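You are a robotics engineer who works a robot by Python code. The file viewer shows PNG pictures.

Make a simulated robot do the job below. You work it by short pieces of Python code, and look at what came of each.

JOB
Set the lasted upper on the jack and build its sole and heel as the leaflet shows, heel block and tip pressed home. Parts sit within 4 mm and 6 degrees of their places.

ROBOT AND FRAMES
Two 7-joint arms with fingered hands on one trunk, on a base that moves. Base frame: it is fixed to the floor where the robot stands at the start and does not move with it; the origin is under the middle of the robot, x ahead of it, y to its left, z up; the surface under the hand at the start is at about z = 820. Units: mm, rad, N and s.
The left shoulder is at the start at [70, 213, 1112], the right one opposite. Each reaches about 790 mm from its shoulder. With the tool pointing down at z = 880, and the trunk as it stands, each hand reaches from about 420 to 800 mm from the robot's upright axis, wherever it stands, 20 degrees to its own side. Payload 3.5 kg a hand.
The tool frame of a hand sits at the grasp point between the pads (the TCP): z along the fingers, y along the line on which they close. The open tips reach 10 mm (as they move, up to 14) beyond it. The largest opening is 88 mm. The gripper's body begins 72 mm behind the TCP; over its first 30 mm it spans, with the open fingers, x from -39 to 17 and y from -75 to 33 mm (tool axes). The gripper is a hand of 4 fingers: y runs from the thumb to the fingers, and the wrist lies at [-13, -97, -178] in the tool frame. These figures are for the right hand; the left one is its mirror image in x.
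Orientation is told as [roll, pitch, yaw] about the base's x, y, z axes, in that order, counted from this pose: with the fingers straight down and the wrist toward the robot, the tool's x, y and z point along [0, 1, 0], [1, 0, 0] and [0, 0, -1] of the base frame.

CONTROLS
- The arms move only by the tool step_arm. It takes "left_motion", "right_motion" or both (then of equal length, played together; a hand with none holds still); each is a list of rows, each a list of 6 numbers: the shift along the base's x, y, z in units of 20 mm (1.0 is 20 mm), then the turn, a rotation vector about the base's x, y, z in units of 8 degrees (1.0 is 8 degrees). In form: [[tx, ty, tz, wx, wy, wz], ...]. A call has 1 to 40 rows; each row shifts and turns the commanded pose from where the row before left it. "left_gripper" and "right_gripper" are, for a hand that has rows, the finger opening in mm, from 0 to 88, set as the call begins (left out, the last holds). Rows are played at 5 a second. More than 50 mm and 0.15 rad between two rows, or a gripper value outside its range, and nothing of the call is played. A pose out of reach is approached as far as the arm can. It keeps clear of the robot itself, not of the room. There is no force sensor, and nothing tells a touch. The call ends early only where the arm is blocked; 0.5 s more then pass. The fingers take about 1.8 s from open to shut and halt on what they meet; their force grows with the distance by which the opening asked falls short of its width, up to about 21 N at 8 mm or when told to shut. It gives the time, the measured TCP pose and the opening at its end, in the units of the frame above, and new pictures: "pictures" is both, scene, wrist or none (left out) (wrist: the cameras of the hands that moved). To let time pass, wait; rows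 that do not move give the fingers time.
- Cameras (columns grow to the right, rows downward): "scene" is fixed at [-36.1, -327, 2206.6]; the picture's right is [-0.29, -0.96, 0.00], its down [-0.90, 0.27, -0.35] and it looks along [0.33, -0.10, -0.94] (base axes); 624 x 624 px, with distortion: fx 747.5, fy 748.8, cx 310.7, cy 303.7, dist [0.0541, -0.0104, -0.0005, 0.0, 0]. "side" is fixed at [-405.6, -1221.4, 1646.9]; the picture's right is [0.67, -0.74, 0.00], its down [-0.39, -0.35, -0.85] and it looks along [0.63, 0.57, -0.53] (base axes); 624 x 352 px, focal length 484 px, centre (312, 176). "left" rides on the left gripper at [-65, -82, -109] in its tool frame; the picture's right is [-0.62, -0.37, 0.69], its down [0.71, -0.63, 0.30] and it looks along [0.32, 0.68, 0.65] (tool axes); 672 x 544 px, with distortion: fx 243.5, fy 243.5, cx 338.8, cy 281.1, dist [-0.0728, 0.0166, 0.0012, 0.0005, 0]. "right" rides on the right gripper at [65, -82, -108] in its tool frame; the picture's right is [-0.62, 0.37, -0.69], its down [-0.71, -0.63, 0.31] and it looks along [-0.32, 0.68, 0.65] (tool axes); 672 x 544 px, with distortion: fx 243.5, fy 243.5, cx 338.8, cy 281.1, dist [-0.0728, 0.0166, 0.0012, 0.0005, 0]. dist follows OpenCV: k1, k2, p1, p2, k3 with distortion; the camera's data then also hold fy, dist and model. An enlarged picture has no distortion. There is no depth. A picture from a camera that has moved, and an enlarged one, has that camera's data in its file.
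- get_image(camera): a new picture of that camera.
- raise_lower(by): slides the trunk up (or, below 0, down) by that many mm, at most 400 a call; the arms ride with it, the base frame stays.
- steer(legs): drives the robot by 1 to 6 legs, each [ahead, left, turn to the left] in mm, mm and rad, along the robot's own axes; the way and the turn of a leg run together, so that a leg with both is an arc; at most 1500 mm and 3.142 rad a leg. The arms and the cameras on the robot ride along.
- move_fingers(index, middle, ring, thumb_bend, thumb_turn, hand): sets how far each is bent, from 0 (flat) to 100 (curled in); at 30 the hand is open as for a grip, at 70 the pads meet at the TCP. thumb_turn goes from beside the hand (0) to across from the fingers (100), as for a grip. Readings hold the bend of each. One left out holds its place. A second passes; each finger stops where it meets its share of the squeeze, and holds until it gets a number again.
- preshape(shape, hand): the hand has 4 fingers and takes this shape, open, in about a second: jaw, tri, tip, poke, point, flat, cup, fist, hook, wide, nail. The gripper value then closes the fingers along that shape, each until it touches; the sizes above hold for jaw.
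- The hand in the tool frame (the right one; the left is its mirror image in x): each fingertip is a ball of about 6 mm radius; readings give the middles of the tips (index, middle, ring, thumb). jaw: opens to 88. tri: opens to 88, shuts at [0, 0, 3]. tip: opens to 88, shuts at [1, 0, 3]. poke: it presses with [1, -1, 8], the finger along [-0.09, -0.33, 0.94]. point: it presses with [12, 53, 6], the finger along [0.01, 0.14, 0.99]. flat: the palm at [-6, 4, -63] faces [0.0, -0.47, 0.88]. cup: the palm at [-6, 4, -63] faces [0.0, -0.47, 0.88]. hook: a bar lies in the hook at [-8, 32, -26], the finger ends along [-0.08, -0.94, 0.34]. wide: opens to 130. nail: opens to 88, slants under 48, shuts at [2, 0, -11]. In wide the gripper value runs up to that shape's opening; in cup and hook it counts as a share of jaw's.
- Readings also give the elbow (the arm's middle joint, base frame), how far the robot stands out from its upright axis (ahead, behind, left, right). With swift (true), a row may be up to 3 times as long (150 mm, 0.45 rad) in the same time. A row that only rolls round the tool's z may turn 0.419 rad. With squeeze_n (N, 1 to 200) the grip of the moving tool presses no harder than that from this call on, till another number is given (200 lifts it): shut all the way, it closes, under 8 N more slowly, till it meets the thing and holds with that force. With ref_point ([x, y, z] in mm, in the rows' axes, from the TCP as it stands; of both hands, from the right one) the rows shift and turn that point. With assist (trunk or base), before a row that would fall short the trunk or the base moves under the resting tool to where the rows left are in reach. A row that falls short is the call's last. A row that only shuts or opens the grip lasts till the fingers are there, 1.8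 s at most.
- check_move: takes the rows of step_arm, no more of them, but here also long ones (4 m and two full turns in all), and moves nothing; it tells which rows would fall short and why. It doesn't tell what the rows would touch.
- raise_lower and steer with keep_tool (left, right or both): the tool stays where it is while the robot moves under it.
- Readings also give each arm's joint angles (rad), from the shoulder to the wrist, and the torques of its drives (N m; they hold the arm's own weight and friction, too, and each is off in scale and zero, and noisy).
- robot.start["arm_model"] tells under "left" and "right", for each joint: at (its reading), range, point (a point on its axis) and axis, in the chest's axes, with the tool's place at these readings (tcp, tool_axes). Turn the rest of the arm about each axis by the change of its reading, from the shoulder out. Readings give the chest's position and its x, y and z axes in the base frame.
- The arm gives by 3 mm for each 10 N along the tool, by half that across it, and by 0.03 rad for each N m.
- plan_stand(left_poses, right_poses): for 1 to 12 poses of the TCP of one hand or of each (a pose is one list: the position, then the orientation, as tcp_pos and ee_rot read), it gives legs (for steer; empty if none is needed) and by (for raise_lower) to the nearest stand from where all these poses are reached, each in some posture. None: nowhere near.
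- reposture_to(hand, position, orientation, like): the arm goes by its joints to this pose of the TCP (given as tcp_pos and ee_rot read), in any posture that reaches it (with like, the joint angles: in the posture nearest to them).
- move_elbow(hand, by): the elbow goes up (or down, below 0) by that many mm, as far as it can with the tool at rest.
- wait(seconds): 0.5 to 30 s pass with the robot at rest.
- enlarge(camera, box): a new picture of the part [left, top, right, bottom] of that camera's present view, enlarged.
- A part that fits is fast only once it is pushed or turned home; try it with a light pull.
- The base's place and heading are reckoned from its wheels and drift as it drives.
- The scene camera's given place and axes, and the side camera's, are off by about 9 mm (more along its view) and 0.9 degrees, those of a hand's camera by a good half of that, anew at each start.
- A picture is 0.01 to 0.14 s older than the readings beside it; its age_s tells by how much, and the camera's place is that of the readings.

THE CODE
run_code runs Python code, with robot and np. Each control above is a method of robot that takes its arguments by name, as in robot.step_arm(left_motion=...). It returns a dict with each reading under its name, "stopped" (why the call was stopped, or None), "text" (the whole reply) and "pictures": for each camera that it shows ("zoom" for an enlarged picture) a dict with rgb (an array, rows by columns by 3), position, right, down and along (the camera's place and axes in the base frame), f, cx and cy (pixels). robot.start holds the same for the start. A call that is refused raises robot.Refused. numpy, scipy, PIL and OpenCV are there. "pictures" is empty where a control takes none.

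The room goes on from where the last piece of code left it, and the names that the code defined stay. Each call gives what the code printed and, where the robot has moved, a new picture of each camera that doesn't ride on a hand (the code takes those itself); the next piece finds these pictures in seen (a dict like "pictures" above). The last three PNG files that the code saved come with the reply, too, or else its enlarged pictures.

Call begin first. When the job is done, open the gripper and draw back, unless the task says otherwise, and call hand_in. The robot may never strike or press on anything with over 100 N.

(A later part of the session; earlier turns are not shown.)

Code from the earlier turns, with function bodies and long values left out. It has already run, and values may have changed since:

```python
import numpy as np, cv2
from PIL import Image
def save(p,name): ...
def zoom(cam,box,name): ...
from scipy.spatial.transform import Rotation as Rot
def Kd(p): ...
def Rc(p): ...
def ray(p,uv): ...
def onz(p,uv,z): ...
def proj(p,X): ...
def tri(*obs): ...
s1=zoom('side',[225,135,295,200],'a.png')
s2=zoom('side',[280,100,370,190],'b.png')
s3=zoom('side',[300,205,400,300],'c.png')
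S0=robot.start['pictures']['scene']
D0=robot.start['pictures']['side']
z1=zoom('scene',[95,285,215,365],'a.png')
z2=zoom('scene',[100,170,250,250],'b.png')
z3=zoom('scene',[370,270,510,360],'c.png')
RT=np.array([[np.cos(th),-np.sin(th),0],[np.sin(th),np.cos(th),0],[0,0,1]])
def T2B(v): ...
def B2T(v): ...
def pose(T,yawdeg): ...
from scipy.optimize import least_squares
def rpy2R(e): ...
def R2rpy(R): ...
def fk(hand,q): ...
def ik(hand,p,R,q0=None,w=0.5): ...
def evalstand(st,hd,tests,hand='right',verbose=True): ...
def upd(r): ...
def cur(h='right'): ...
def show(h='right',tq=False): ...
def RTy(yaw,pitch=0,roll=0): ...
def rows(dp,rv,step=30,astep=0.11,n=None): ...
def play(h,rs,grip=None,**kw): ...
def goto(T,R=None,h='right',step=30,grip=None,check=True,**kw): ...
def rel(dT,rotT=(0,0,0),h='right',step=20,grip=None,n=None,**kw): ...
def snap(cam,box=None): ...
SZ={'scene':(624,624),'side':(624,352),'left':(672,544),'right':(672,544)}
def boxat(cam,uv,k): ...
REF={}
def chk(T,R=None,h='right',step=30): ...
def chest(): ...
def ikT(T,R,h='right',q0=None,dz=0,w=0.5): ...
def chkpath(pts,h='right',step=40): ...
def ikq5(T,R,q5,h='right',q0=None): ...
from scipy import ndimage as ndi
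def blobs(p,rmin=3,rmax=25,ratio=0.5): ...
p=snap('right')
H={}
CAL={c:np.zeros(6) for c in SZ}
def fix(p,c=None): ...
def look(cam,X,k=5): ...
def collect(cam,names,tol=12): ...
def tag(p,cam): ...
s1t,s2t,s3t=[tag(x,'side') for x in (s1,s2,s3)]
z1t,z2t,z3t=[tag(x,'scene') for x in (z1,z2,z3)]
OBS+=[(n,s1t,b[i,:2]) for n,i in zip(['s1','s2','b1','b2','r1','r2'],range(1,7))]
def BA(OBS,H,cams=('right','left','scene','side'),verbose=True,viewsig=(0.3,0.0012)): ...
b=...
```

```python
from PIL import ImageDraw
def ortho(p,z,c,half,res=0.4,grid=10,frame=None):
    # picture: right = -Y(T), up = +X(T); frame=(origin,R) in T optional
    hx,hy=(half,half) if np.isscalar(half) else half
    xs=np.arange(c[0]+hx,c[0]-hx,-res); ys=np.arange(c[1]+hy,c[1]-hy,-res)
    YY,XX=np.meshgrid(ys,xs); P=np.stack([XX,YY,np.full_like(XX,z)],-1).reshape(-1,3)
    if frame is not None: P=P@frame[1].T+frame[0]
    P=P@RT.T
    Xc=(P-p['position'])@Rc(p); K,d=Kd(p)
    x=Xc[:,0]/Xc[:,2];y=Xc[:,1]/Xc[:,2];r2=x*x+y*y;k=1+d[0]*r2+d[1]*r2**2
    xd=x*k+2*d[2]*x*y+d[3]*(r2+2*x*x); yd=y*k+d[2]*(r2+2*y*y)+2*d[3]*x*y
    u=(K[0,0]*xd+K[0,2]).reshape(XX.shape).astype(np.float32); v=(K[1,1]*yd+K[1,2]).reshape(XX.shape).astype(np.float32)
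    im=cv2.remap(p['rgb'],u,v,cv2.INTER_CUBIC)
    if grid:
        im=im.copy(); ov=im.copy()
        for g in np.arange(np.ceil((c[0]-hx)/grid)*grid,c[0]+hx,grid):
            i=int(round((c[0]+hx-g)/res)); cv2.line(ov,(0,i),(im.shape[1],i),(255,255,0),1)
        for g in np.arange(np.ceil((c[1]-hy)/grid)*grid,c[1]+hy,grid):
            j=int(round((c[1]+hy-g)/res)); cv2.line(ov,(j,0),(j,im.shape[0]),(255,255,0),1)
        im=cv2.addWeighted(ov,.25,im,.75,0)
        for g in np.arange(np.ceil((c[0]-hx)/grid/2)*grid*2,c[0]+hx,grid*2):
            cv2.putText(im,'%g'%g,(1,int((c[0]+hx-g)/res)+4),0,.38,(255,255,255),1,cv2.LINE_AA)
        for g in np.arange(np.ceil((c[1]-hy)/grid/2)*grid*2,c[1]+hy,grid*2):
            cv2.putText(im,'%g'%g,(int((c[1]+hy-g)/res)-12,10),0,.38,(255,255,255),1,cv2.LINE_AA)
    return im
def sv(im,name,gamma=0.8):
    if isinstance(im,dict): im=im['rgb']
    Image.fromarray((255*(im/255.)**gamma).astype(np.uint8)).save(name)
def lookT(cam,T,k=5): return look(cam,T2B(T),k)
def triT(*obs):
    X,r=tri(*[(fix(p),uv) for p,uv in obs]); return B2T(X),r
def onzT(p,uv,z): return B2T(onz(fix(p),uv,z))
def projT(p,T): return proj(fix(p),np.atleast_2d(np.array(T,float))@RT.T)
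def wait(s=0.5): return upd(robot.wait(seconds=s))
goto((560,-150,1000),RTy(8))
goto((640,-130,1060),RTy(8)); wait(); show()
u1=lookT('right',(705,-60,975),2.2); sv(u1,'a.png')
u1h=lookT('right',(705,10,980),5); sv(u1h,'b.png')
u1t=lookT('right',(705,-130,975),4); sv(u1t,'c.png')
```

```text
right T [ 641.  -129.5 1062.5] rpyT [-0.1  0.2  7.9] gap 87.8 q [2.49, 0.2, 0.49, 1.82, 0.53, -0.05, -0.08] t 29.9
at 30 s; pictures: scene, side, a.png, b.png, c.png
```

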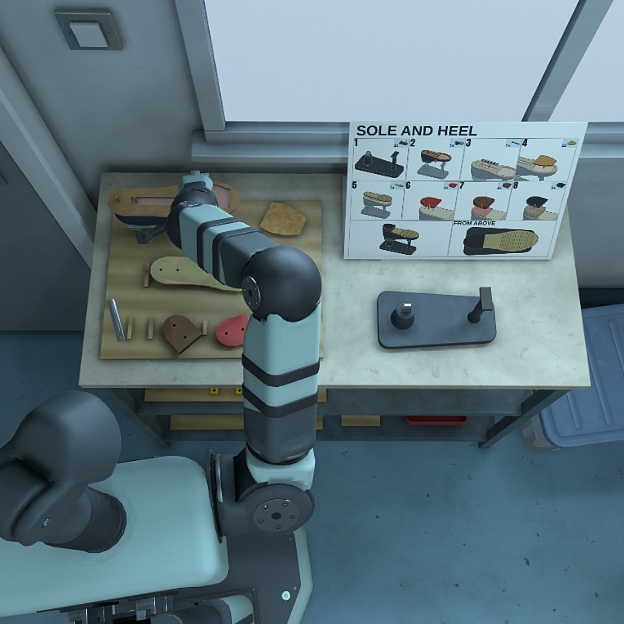

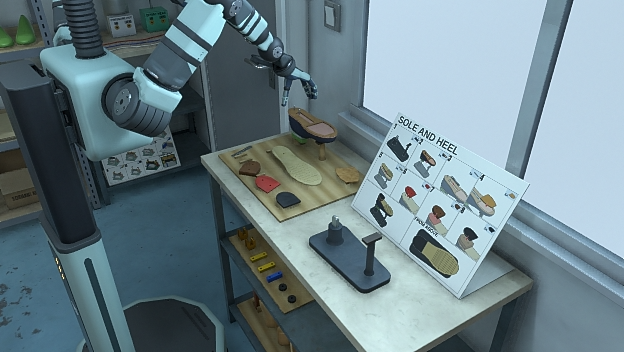

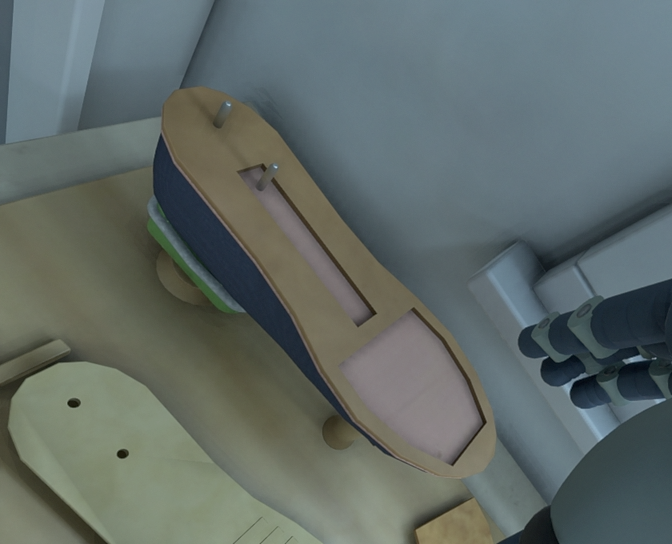

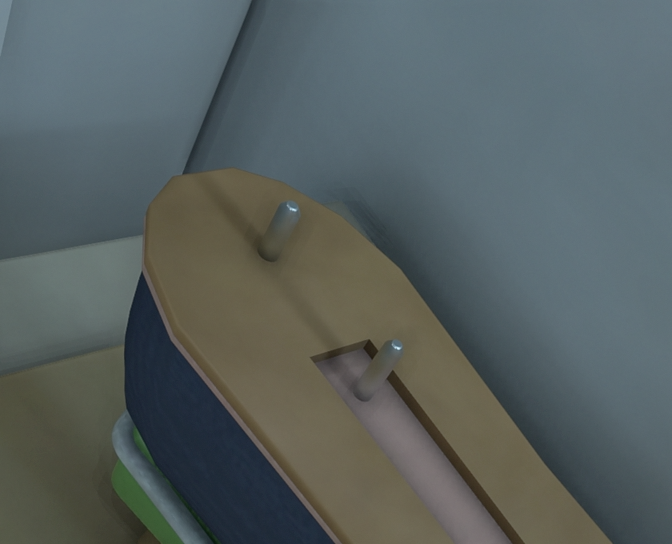

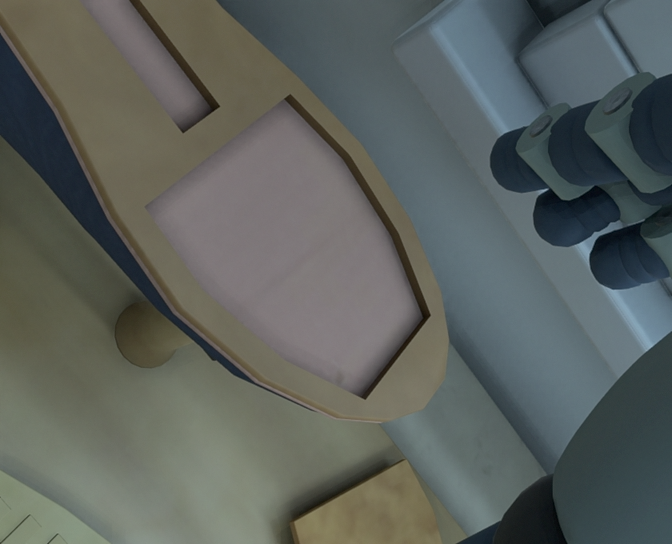

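```python
goto((660,-20,1065),RTy(-5)); wait(); show()
u2=lookT('right',(705,-60,975),2.2); sv(u2,'a.png')
u2h=lookT('right',(705,10,980),4); sv(u2h,'b.png')
u2t=lookT('right',(705,-100,975),4); sv(u2t,'c.png')
```

```text
right T [ 659.6  -19.7 1063.4] rpyT [ 0.3  0.2 -4.7] gap 87.8 q [2.35, -0.17, 0.61, 1.43, 0.74, -0.27, 0.23] t 32.3
at 32 s; pictures: scene, side, a.png, b.png, c.png
```

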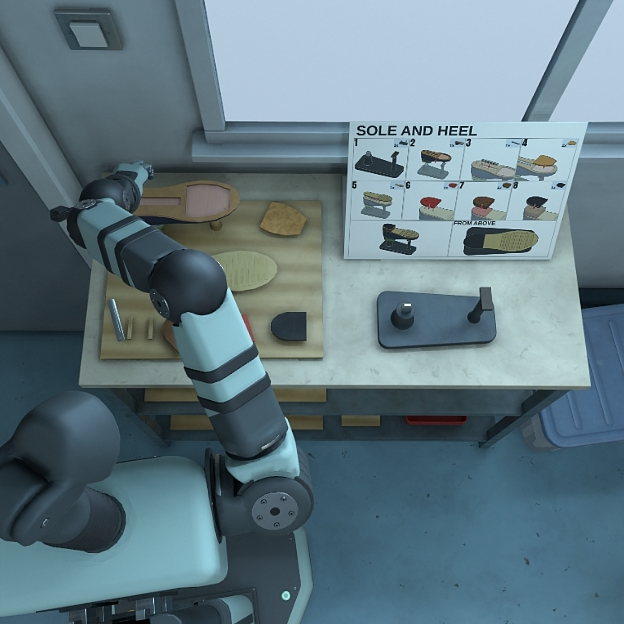

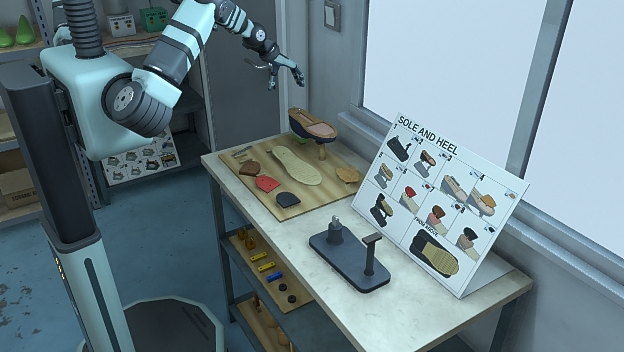

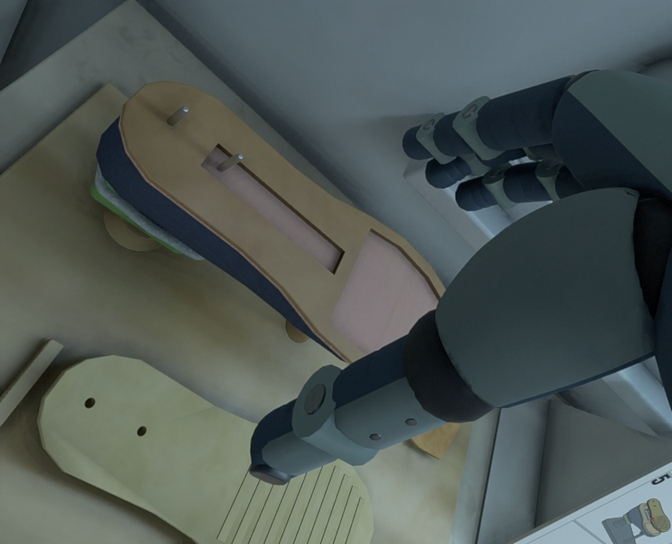

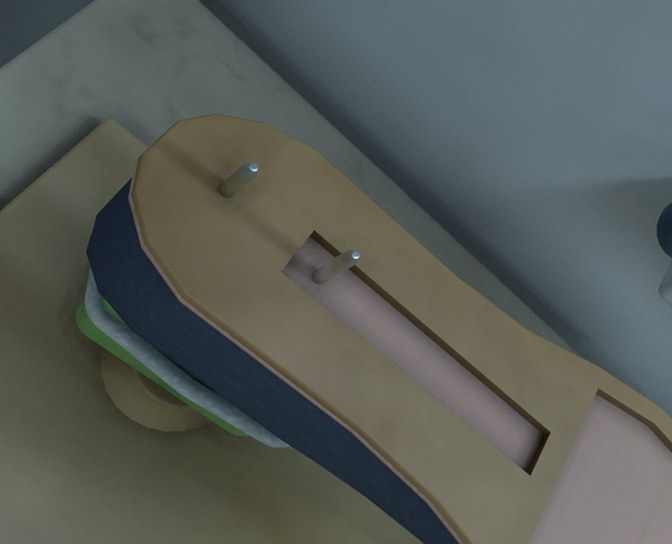

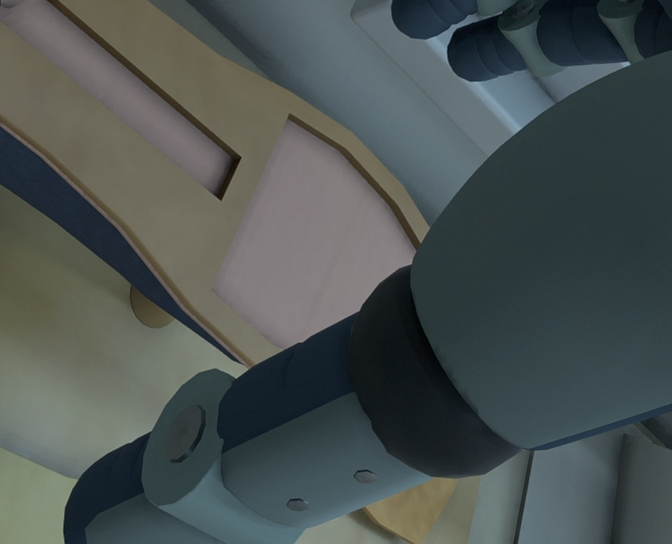

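```python
def addpt(n,*obs):
    X,r=triT(*obs); print(n,X,r); H[n]=T2B(X)
    for p,uv in obs: OBS.append((n,{k:v for k,v in p.items() if k!='rgb'},np.array(uv,float)))
addpt('Up1',(u1h,(292,206.5)),(u2h,(254,167)),(z2t,(68.5,258.5)))
addpt('Up2',(u1h,(396.5,344.5)),(u2h,(355.5,254.5)),(z2t,(141.5,258.5)))
addpt('Usl_hf',(u1h,(368,339)),(u2h,(314,230.5)),(z2t,(129.5,259.5)))
addpt('Usl_hn',(u1h,(310,357)),(u2h,(281,271)),(z2t,(126.5,291.5)))
addpt('Usl_tf',(u1t,(220,106.5)),(u2t,(241.5,157.5)),(z2t,(336.5,259)))
addpt('Usl_tn',(u1t,(182.5,133)),(u2t,(220.5,199.5)),(z2t,(335,290.5)))
addpt('Urc_hf',(u1t,(289.5,95)),(u2t,(289.5,114)),(z2t,(360,210.5)))
addpt('Urc_hn',(u1t,(145,207)),(u2t,(212.5,290)),(z2t,(354,337)))
addpt('Urc_tf',(u1t,(430.5,317)),(z2t,(542,225.5)),(s2t,(352,125)))
addpt('Urc_tn',(u1t,(365,399.5)),(z2t,(540,304)),(s2t,(310,138)))
r=BA(OBS,H)
zt=np.mean([B2T(H[n])[2] for n in H if n.startswith('Usl')])
sv(ortho(fix(u1),zt,(700,-65),(65,145),0.3),'a.png')
```

```text
Up1 [723.7  38.8 956.8] [0.2, 1.1, 1.0]
Up2 [724.1   6.  956.4] [0.2, 1.1, 1.2]
Usl_hf [732.1  15.6 939.8] [0.2, 0.9, 0.8]
Usl_hn [716.2  15.5 939.6] [0.3, 1.0, 1.1]
Usl_tf [733.1 -79.1 939.2] [0.5, 0.9, 1.0]
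Usl_tn [717.7 -79.2 938.3] [0.4, 1.0, 1.1]
Urc_hf [757.9 -88.4 939.3] [0.5, 0.8, 0.7]
Urc_hn [693.7 -89.4 938.7] [0.3, 0.9, 0.9]
Urc_tf [ 748.8 -172.6  941.1] [0.2, 0.2, 0.1]
Urc_tn [ 708.9 -172.8  940.8] [0.8, 0.4, 0.6]
right [ 1.1 -1.4  4.8] [0.01, 0.08, -0.18] sd [1.  0.6 1.1] [0.14, 0.14, 0.12] rms 0.07
left [-0. -0.  0.] [0.0, 0.0, 0.0] sd [4. 4. 4.] [0.46, 0.46, 0.46] rms None
scene [  0.6  -1.2 -18.6] [-0.44, 0.18, 0.07] sd [6.1 6.6 3.2] [0.26, 0.24, 0.13] rms 0.13
side [10.9 -0.4 -5.5] [-0.62, 0.28, 0.7] sd [5.5 5.7 3.6] [0.22, 0.21, 0.19] rms 0.12
Up1 [724.7  38.4 957.1] sd [0.9 0.7 1.8] maxres 0.1
Up2 [725.    5.6 956.7] sd [0.8 0.7 1.8] maxres 0.2
Urc_hf [758.8 -89.4 938.9] sd [0.8 0.8 1.8] maxres 0.26
Urc_hn [694. -90. 939.] sd [0.6 0.6 1.7] maxres 0.08
Urc_tf [ 750.9 -173.9  939.3] sd [0.8 0.7 1.7] maxres 0.22
Urc_tn [ 710.9 -173.9  939.3] sd [0.7 0.7 1.7] maxres 0.34
Usl_hf [732.8  15.1 940.2] sd [0.8 0.7 1.8] maxres 0.23
Usl_hn [716.9  15.1 940.1] sd [0.8 0.7 1.8] maxres 0.19
Usl_tf [733.9 -79.9 939.1] sd [0.7 0.7 1.8] maxres 0.13
Usl_tn [718.4 -79.9 938.3] sd [0.7 0.7 1.7] maxres 0.23
b1 [507.3 -63.9 844. ] sd [0.4 0.4 1.6] maxres 0.09
b2 [482.9 -86.2 844.1] sd [0.4 0.4 1.5] maxres 0.11
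r1 [ 490.4 -165.2  845. ] sd [0.4 0.4 1.5] maxres 0.13
r2 [ 500.6 -196.   839. ] sd [0.4 0.4 1.5] maxres 0.13
s1 [621.2 -31.2 850. ] sd [0.7 0.6 1.8] maxres 0.11
s2 [621.3 -64.2 847.8] sd [0.6 0.5 1.7] maxres 0.26
view rms 0.24 0.0007
at 32 s; pictures: a.png
```

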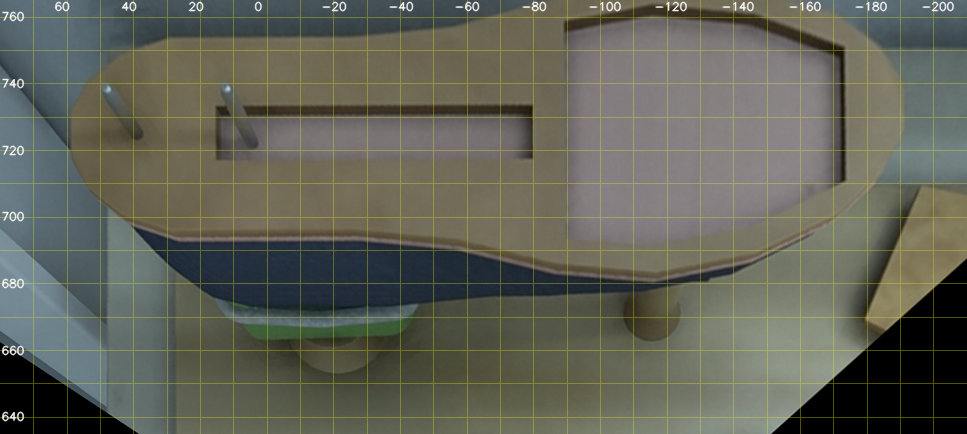

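```python
goto((540,-60,1000),RTy(15))
goto((540,-40,910),RTy(25,pitch=-15)); wait(); show()
f=fix(snap('right')); print(B2T(f['position'])); sv(f,'a.png')
u3=lookT('right',(725,-30,890),2.5); sv(u3,'b.png')
u3h=lookT('right',(725,10,860),5); sv(u3h,'c.png')
```

```text
OFF by 3.9 0.6 clock: 33.9
left_tcp_pos: [521.2, 49.5, 1208.0]
left_ee_rot: [0.0, 0.002, -0.152]
left_finger_gap: 87.6
left_shape: jaw
left_bend: [30.0, 30.0, 30.0, 30.0, 97.0]
left_fingertips: [[-5.2, 49.5, 2.4], [8.9, 50.0, 2.9], [23.2, 49.7, -0.2], [0.2, -50.0, 0.3]]
left_joint angles: [2.833, 0.71, 0.904, 2.04
right T [540.9 -38.7 908.5] rpyT [ -0.1 -14.8  25.1] gap 87.8 q [2.12, -0.07, 0.51, 2.12, 0.42, 0.86, 0.03] t 35.7 
[421.1 -23.5 991.1]
at 36 s; pictures: scene, side, a.png, b.png, c.png
```

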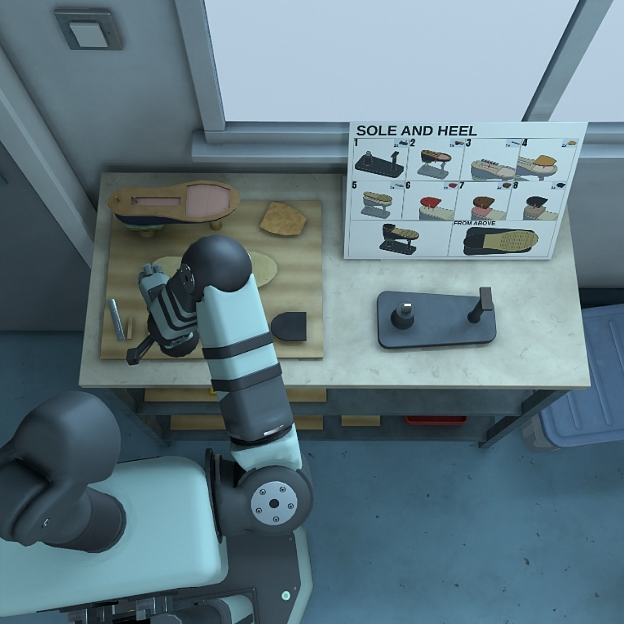

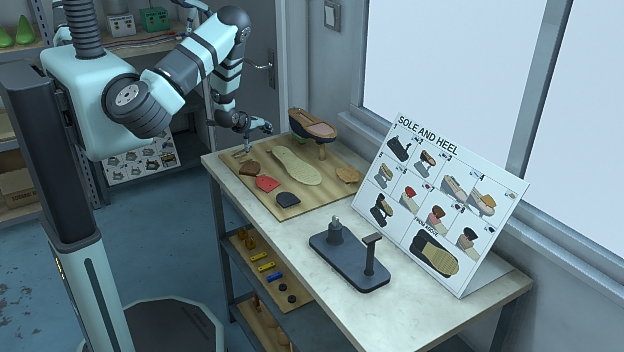

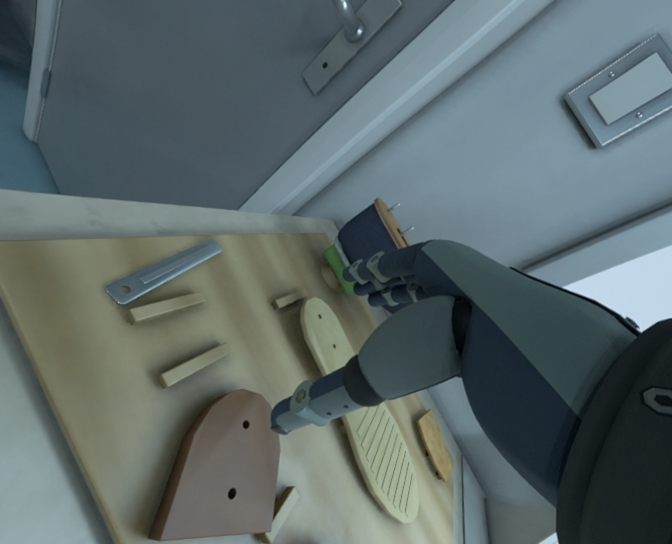

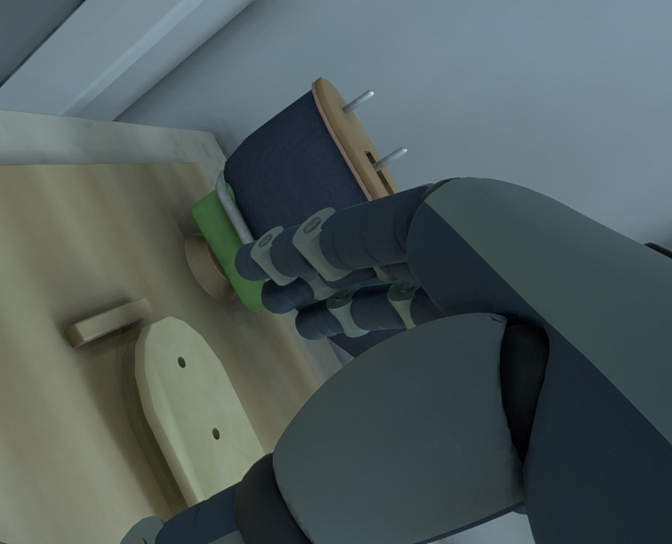

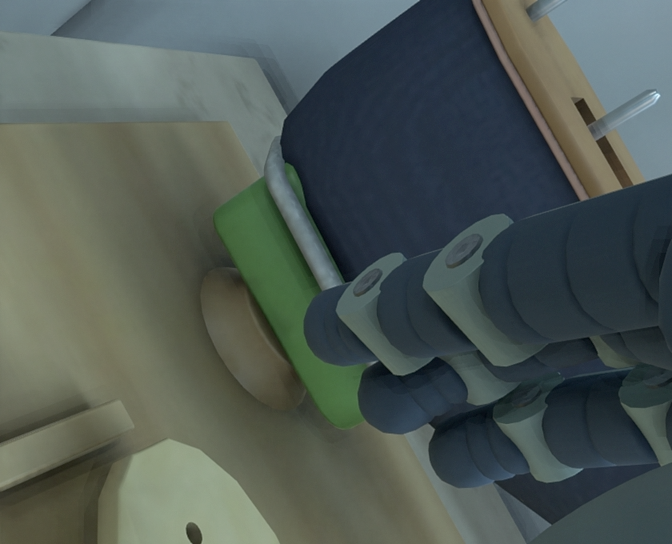

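```python
k1=lookT('right',(530,55,830),3.5); sv(k1,'a.png')
bf1=fix(snap('right'))
goto((570,-170,915),RTy(15,pitch=-12)); wait(); show()
u4=lookT('right',(725,-60,890),2.5); sv(u4,'b.png')
bf2=fix(snap('right')); sv(bf2,'c.png')
u4h=lookT('right',(725,10,850),6); u4t=lookT('right',(725,-130,860),6)
```

```text
right T [ 569.4 -170.8  913.3] rpyT [  0.1 -12.2  15.1] gap 87.8 q [2.21, 0.24, 0.21, 2.21, 0.08, 0.83, -0.29] t 38.2
at 38 s; pictures: scene, side, a.png, b.png, c.png
```

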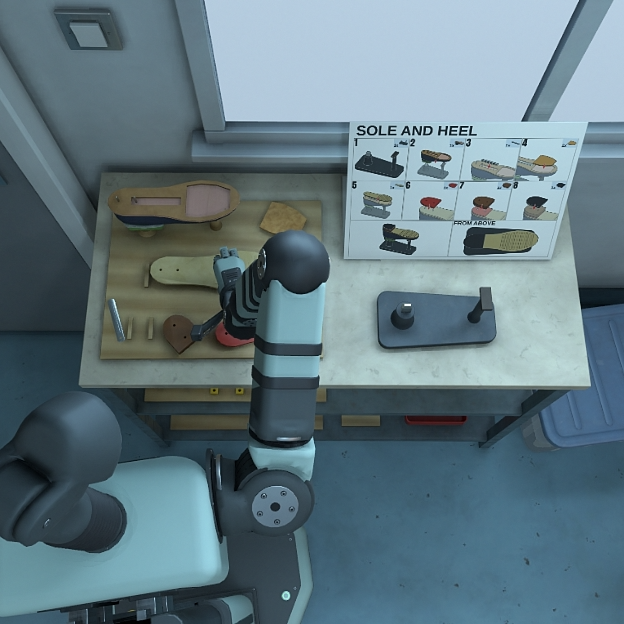

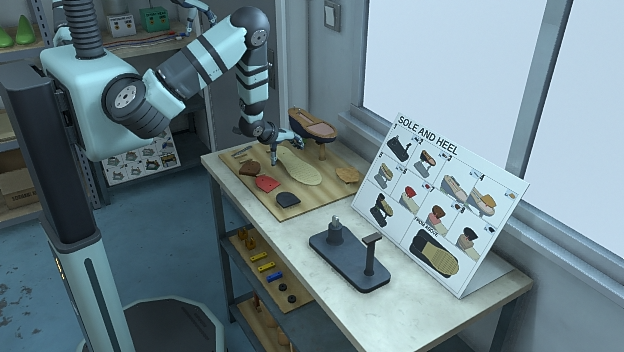

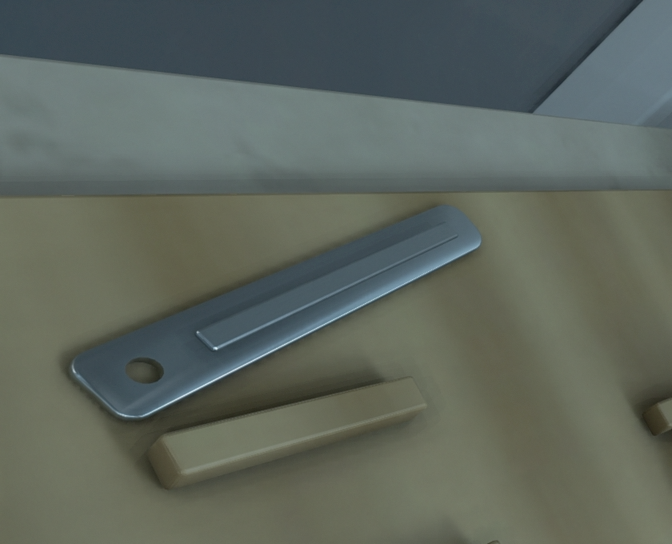

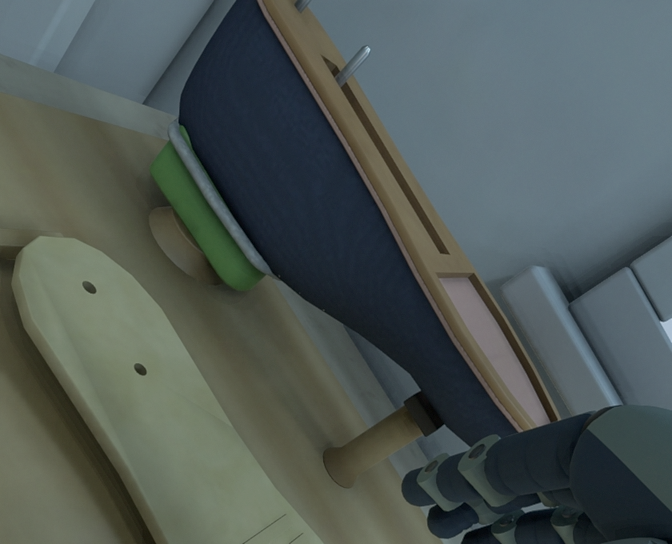

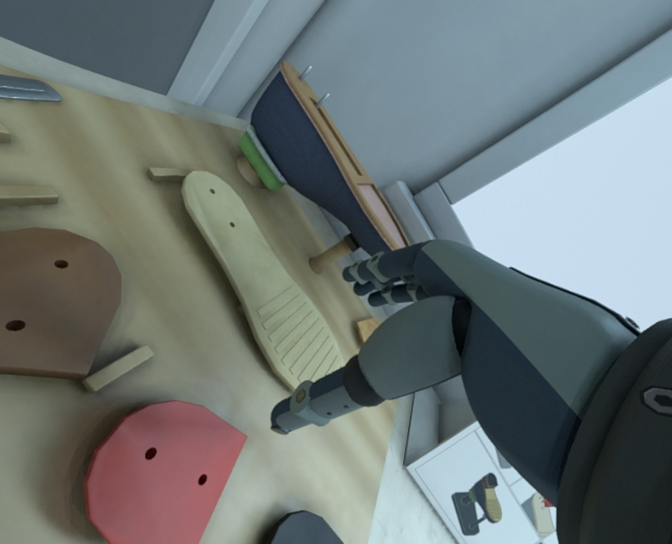

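```python
addpt('shhole',(k1,(145,370)),(z1t,(132.5,377)),(s1t,(169.5,110)))
addpt('boardFL',(z1t,(25.5,488)),(s1t,(85,108)))
addpt('boardBL',(u2h,(110,119)),(u3h,(231,122)))
zb=828
im=[ortho(fix(p),zb,(715,-65),(40,130),0.3) for p in (u1,u2,u4,z2t)]
sv(np.vstack(im),'a.png')
# side elevation: plane X=725 and X=700
Fv=lambda X:(np.array([X,0,0.]),np.array([[0,0,1],[0,1,0],[1,0,0.]]))
sv(np.vstack([ortho(fix(u4),0,(895,-65),(75,135),0.3,frame=Fv(X)) for X in (725,700)]),'b.png')
```

```text
shhole [486.2  40.  832.8] [0.3, 0.4, 0.1]
boardFL [444.7  76.8 829.2] [0.5, 0.5]
boardBL [783.1  78.6 829.1] [0.3, 0.3]
at 38 s; pictures: a.png, b.png
```

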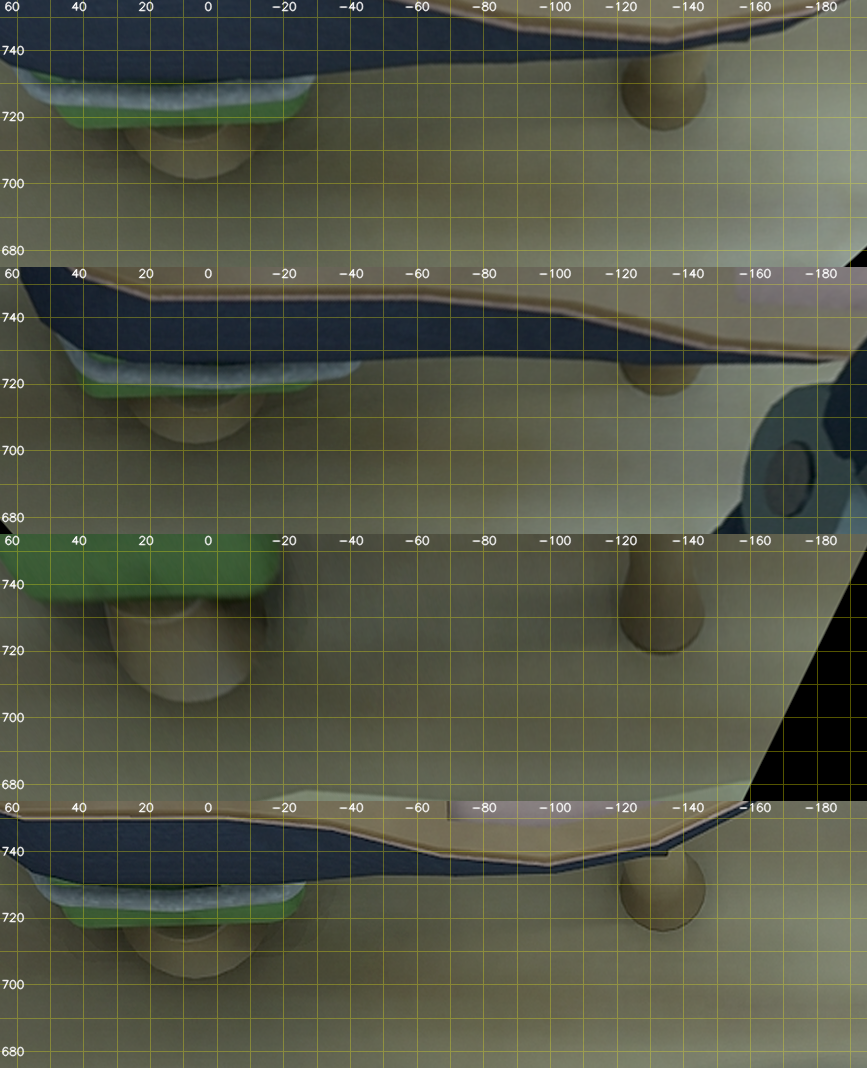

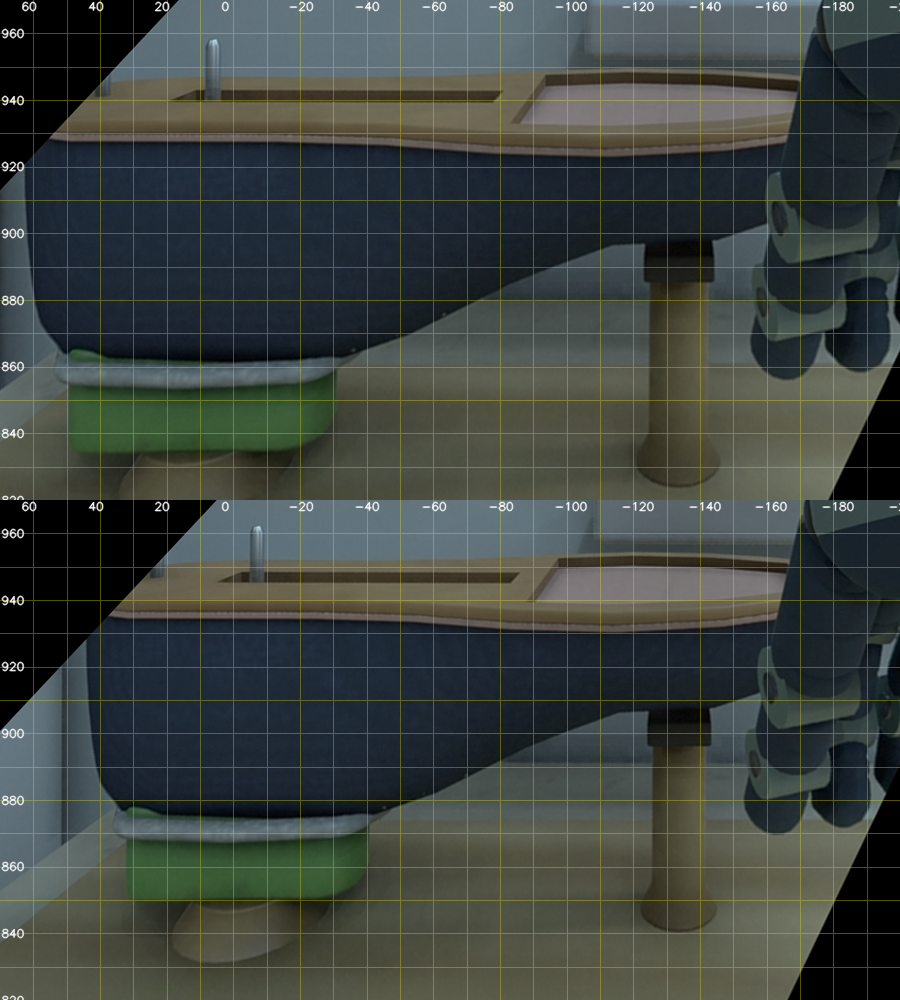

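```python
goto((560,-200,1000),RTy(8))
goto((500,-470,1010),RTy(0)); wait(); show()
f=fix(snap('right')); sv(f,'a.png')
j1=lookT('right',(520,-495,900),5); sv(j1,'b.png')
goto((500,-640,1020),RTy(0)); wait(); show()
j2=lookT('right',(520,-495,900),5); j2t=lookT('right',(520,-635,930),5)
sv(np.hstack([j2['rgb'],j2t['rgb']]),'c.png')
```

```text
right T [ 500.1 -470.6 1010.7] rpyT [ 0.2 -0.2  0.3] gap 87.8 q [2.89, 0.49, -0.84, 2.2, -0.35, 0.05, -0.76] t 42.8 
OFF by 4.4 0.2 clock: 44.5
left_tcp_pos: [519.9, 48.3, 1209.3]
left_ee_rot: [0.002, 0.002, -0.152]
left_finger_gap: 87.6
left_shape: jaw
left_bend: [30.0, 30.0, 30.0, 30.0, 97.0]
left_fingertips: [[-5.2, 49.5, 2.4], [8.9, 50.0, 2.9], [23.2, 49.7, -0.2], [0.2, -50.0, 0.3]]
left_joint angles: [2.831, 0.712, 0.904, 2
right T [ 501.9 -642.  1017. ] rpyT [-0.1  0.1 -0.1] gap 87.8 q [2.72, 0.73, -1.13, 1.56, -0.72, -0.31, -0.7] t 45.0
at 45 s; pictures: scene, side, a.png, b.png, c.png
```

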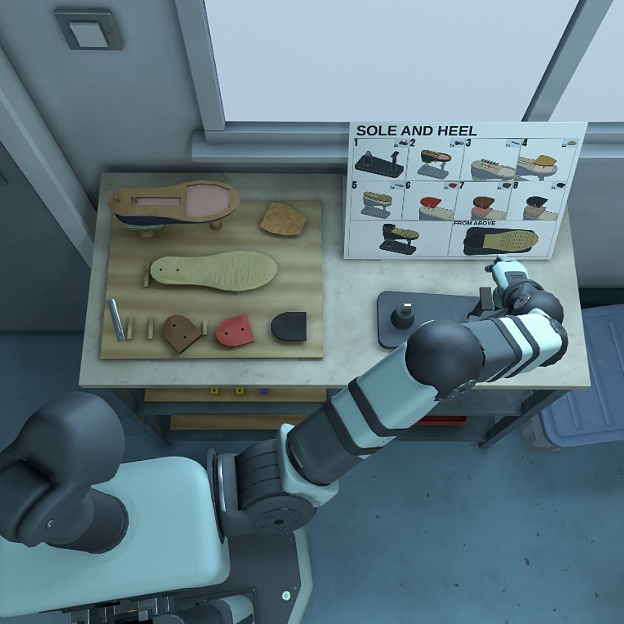

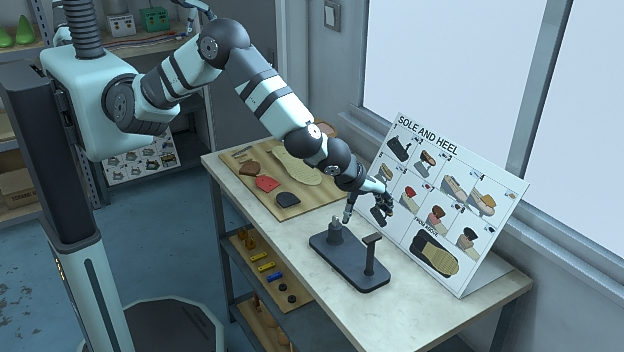

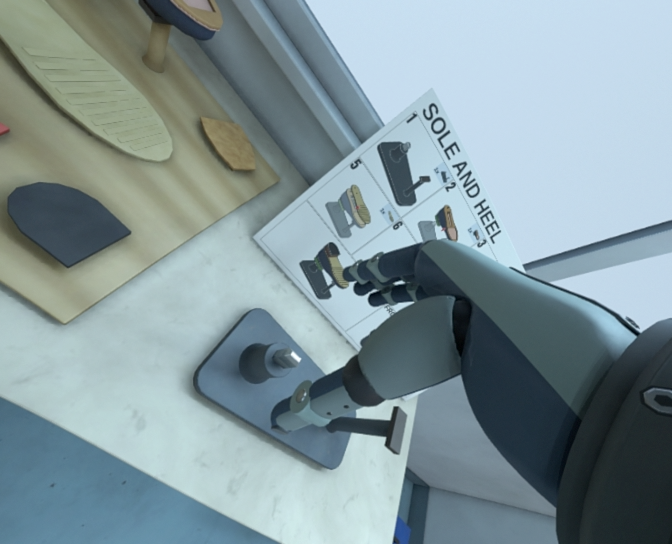

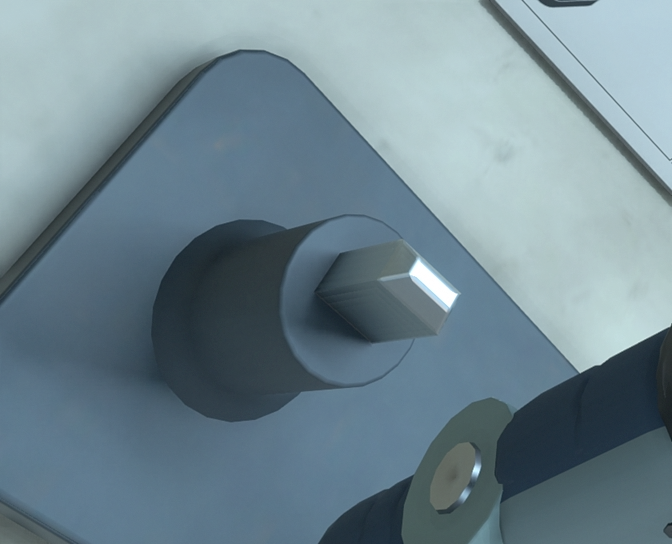

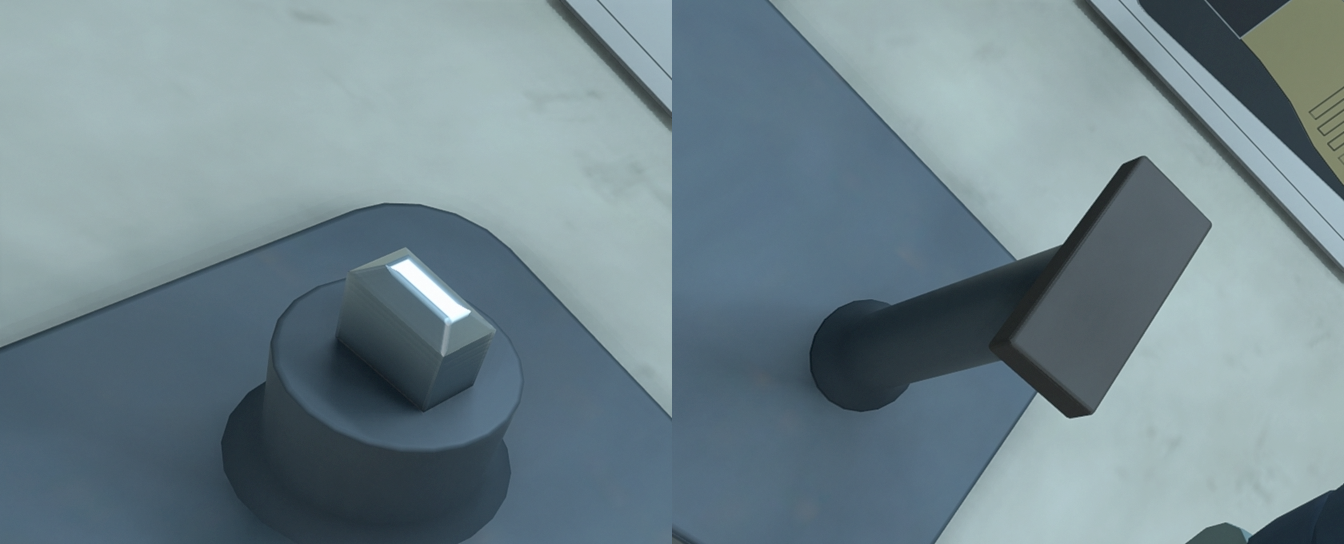

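```python
addpt('Jtop',(j1,(434,283)),(j2,(428,290)),(z3t,(168,267)),(s3t,(260,40.5)))
addpt('Jr1',(j2t,(471,156)),(z3t,(493,186.5)),(s3t,(411,100)))
addpt('Jr2',(j2t,(540,225)),(z3t,(539,186.5)),(s3t,(431,117)))
addpt('Jr3',(j2t,(422,413)),(z3t,(547,286)),(s3t,(377,141)))
addpt('Jr4',(j2t,(338,342)),(z3t,(500,286)),(s3t,(355,123)))
addpt('Jsb_nt',(j1,(372,343)),(j2,(424,410)),(s3t,(258,83)))
addpt('Jsb_nh',(j1,(315,291)),(j2,(336,341)))
r=BA(OBS,H)
zc=B2T(H['Jsb_nt'])[2]; c=B2T(H['Jtop'])
sv(np.hstack([ortho(fix(p),zc,c[:2],30,0.15,grid=5) for p in (j1,j2,z3t)]),'a.png')
sv(np.hstack([ortho(fix(p),c[2],c[:2],30,0.15,grid=5) for p in (j1,j2,z3t)]),'b.png')
```

```text
Jtop [ 523.4 -508.1  913.8] [0.4, 1.7, 0.7, 1.5]
Jr1 [ 547.9 -639.1  941.8] [0.9, 0.9, 0.2]
Jr2 [ 548.  -658.4  941.7] [0.7, 0.6, 0.2]
Jr3 [ 505.3 -658.5  941.8] [1.1, 0.1, 1.2]
Jr4 [ 504.4 -638.8  942.8] [1.0, 0.6, 0.5]
Jsb_nt [ 517.8 -516.1  885.5] [0.2, 0.7, 0.7]
Jsb_nh [ 517.2 -498.6  885.6] [0.7, 0.7]
right [ 1.3 -1.5  4.9] [-0.11, 0.15, -0.09] sd [0.9 0.6 0.9] [0.11, 0.13, 0.08] rms 0.08
left [-0.  0.  0.] [-0.0, -0.0, -0.0] sd [4. 4. 4.] [0.46, 0.46, 0.46] rms None
scene [ -1.6  -0.6 -16.3] [-0.43, 0.26, 0.22] sd [5.3 5.1 1.8] [0.2, 0.21, 0.05] rms 0.18
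side [ 3.8 -2.7 -4.8] [-0.68, 0.54, 0.66] sd [2.9 3.1 2.5] [0.12, 0.11, 0.17] rms 0.26
Jr1 [ 546.3 -638.3  943.6] sd [0.6 0.7 1.4] maxres 0.42
Jr2 [ 546.3 -657.6  943.6] sd [0.6 0.7 1.4] maxres 0.2
Jr3 [ 503.7 -657.5  943.6] sd [0.6 0.7 1.4] maxres 0.66
Jr4 [ 502.9 -637.9  944.5] sd [0.5 0.6 1.4] maxres 0.12
Jsb_nh [ 517.4 -499.1  886.1] sd [0.6 0.5 1.4] maxres 0.2
Jsb_nt [ 517.1 -516.3  887. ] sd [0.5 0.5 1.4] maxres 0.32
Jtop [ 522.4 -507.8  915.1] sd [0.5 0.5 1.3] maxres 0.88
Up1 [725.   37.6 957.2] sd [0.7 0.5 1.6] maxres 0.15
Up2 [725.2   4.7 956.9] sd [0.6 0.5 1.5] maxres 0.23
Urc_hf [758.5 -90.2 939.4] sd [0.6 0.6 1.5] maxres 0.24
Urc_hn [693.8 -90.6 939.5] sd [0.5 0.5 1.5] maxres 0.08
Urc_tf [ 750.2 -174.5  940.1] sd [0.6 0.6 1.5] maxres 0.26
Urc_tn [ 710.2 -174.4  940. ] sd [0.6 0.5 1.4] maxres 0.39
Usl_hf [733.   14.3 940.4] sd [0.7 0.6 1.6] maxres 0.21
Usl_hn [717.1  14.2 940.3] sd [0.6 0.5 1.6] maxres 0.2
Usl_tf [733.7 -80.7 939.6] sd [0.6 0.6 1.5] maxres 0.13
Usl_tn [718.1 -80.6 938.8] sd [0.6 0.6 1.5] maxres 0.23
b1 [507.5 -64.1 844.3] sd [0.4 0.4 1.3] maxres 0.2
b2 [483.1 -86.3 844.4] sd [0.4 0.4 1.2] maxres 0.19
boardBL [782.7  77.4 829.5] sd [0.9 0.7 1.7] maxres 0.03
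boardFL [445.6  76.8 829. ] sd [0.7 0.7 1.5] maxres 0.32
r1 [ 490.3 -165.2  845.5] sd [0.4 0.4 1.2] maxres 0.15
r2 [ 500.5 -195.9  839.5] sd [0.4 0.4 1.2] maxres 0.19
s1 [621.3 -31.8 850.3] sd [0.6 0.5 1.4] maxres 0.11
s2 [621.3 -64.7 848.2] sd [0.6 0.5 1.4] maxres 0.25
shhole [486.9  40.  832.6] sd [0.6 0.5 1.4] maxres 0.11
view rms 0.22 0.0007
at 45 s; pictures: a.png, b.png
```

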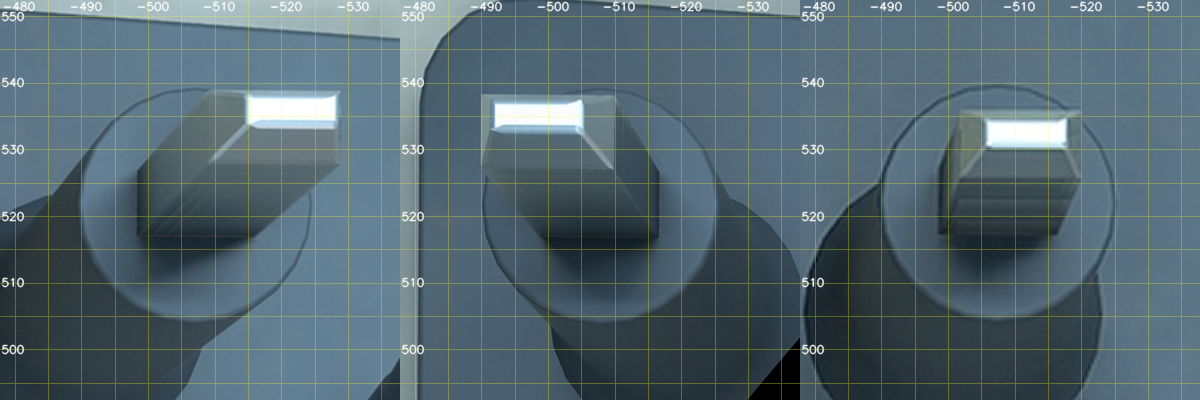

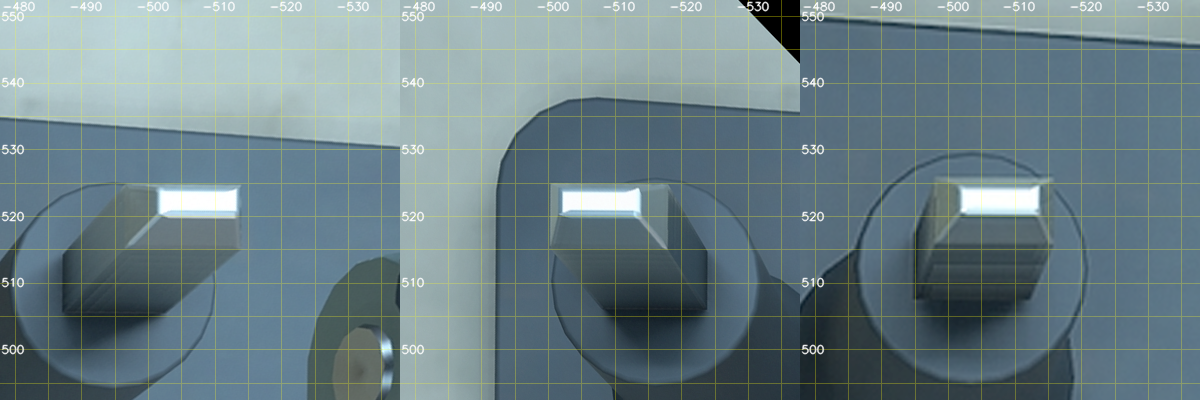

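```python
print('sill',triT((u1,(470,283)),(z2t,(381,92)),(s2t,(362,53))))
print('leaf TL',triT((tag(S0,'scene'),(349,122)),(tag(D0,'side'),(398,112))), 'BL',onzT(tag(S0,'scene'),(344,259),821))
def errto(T,R,h='right'):
    p,Rn=cur(h); return np.array(T,float)-B2T(p), RT.T@Rot.from_matrix(R@Rn.T).as_rotvec()
def settle(T,R,h='right',tol=0.5,it=3):
    for i in range(it):
        wait(0.5); d,a=errto(T,R,h)
        if np.abs(d).max()<tol and np.abs(a).max()<0.004: break
        if np.linalg.norm(d)>12: print('far off',d); break
        rel(d,np.degrees(a),h=h)
    else: wait(0.5)
    show(h)
def goto(T,R=None,h='right',step=30,grip=None,**kw):
    p,Rn=cur(h)
    if R is None: R=Rn
    rs=rows(T2B(T)-p,Rot.from_matrix(R@Rn.T).as_rotvec(),step)
    r=play(h,rs,grip,**kw)
    p2,R2=cur(h); e=np.linalg.norm(p2-T2B(T)); ea=np.degrees(np.linalg.norm(Rot.from_matrix(R@R2.T).as_rotvec()))
    ex=[l for l in r['text'].split('\n') if 'reach' in l or 'block' in l or 'short' in l]
    if e>6 or ea>1.5 or ex: print('OFF by',round(e,1),round(ea,1),ex)
    if e>15: raise RuntimeError('not reached')
    return r
goto((530,-420,1040),RTy(0))
goto((600,-280,1040),RTy(0))
goto((724.5,-38,1000),RTy(0)); settle((724.5,-38,1000),RTy(0)); show(tq=True)
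sv(fix(snap('right')),'a.png')
```

```text
sill (array([809.9, -99.1, 953.5]), [7.9, 2.7, 5.5])
leaf TL (array([ 803.4, -396. , 1084.3]), [1.2, 1.2]) BL [ 655.6 -396.7  821. ]
right T [ 725.8  -38.3 1000. ] rpyT [ 0.3 -0.3  0. ] gap 87.8 q [2.14, -0.26, 0.27, 1.21, 0.38, -0.28, 0.24] t 56.0 
right T [ 725.8  -38.3 1000. ] rpyT [ 0.3 -0.3  0. ] gap 87.8 q [2.14, -0.26, 0.27, 1.21, 0.38, -0.28, 0.24] t 56.0 tq [16.25, 2.95, -0.25, -5.18, 0.17, 0.4, 0.01]
at 56 s; pictures: scene, side, a.png
```

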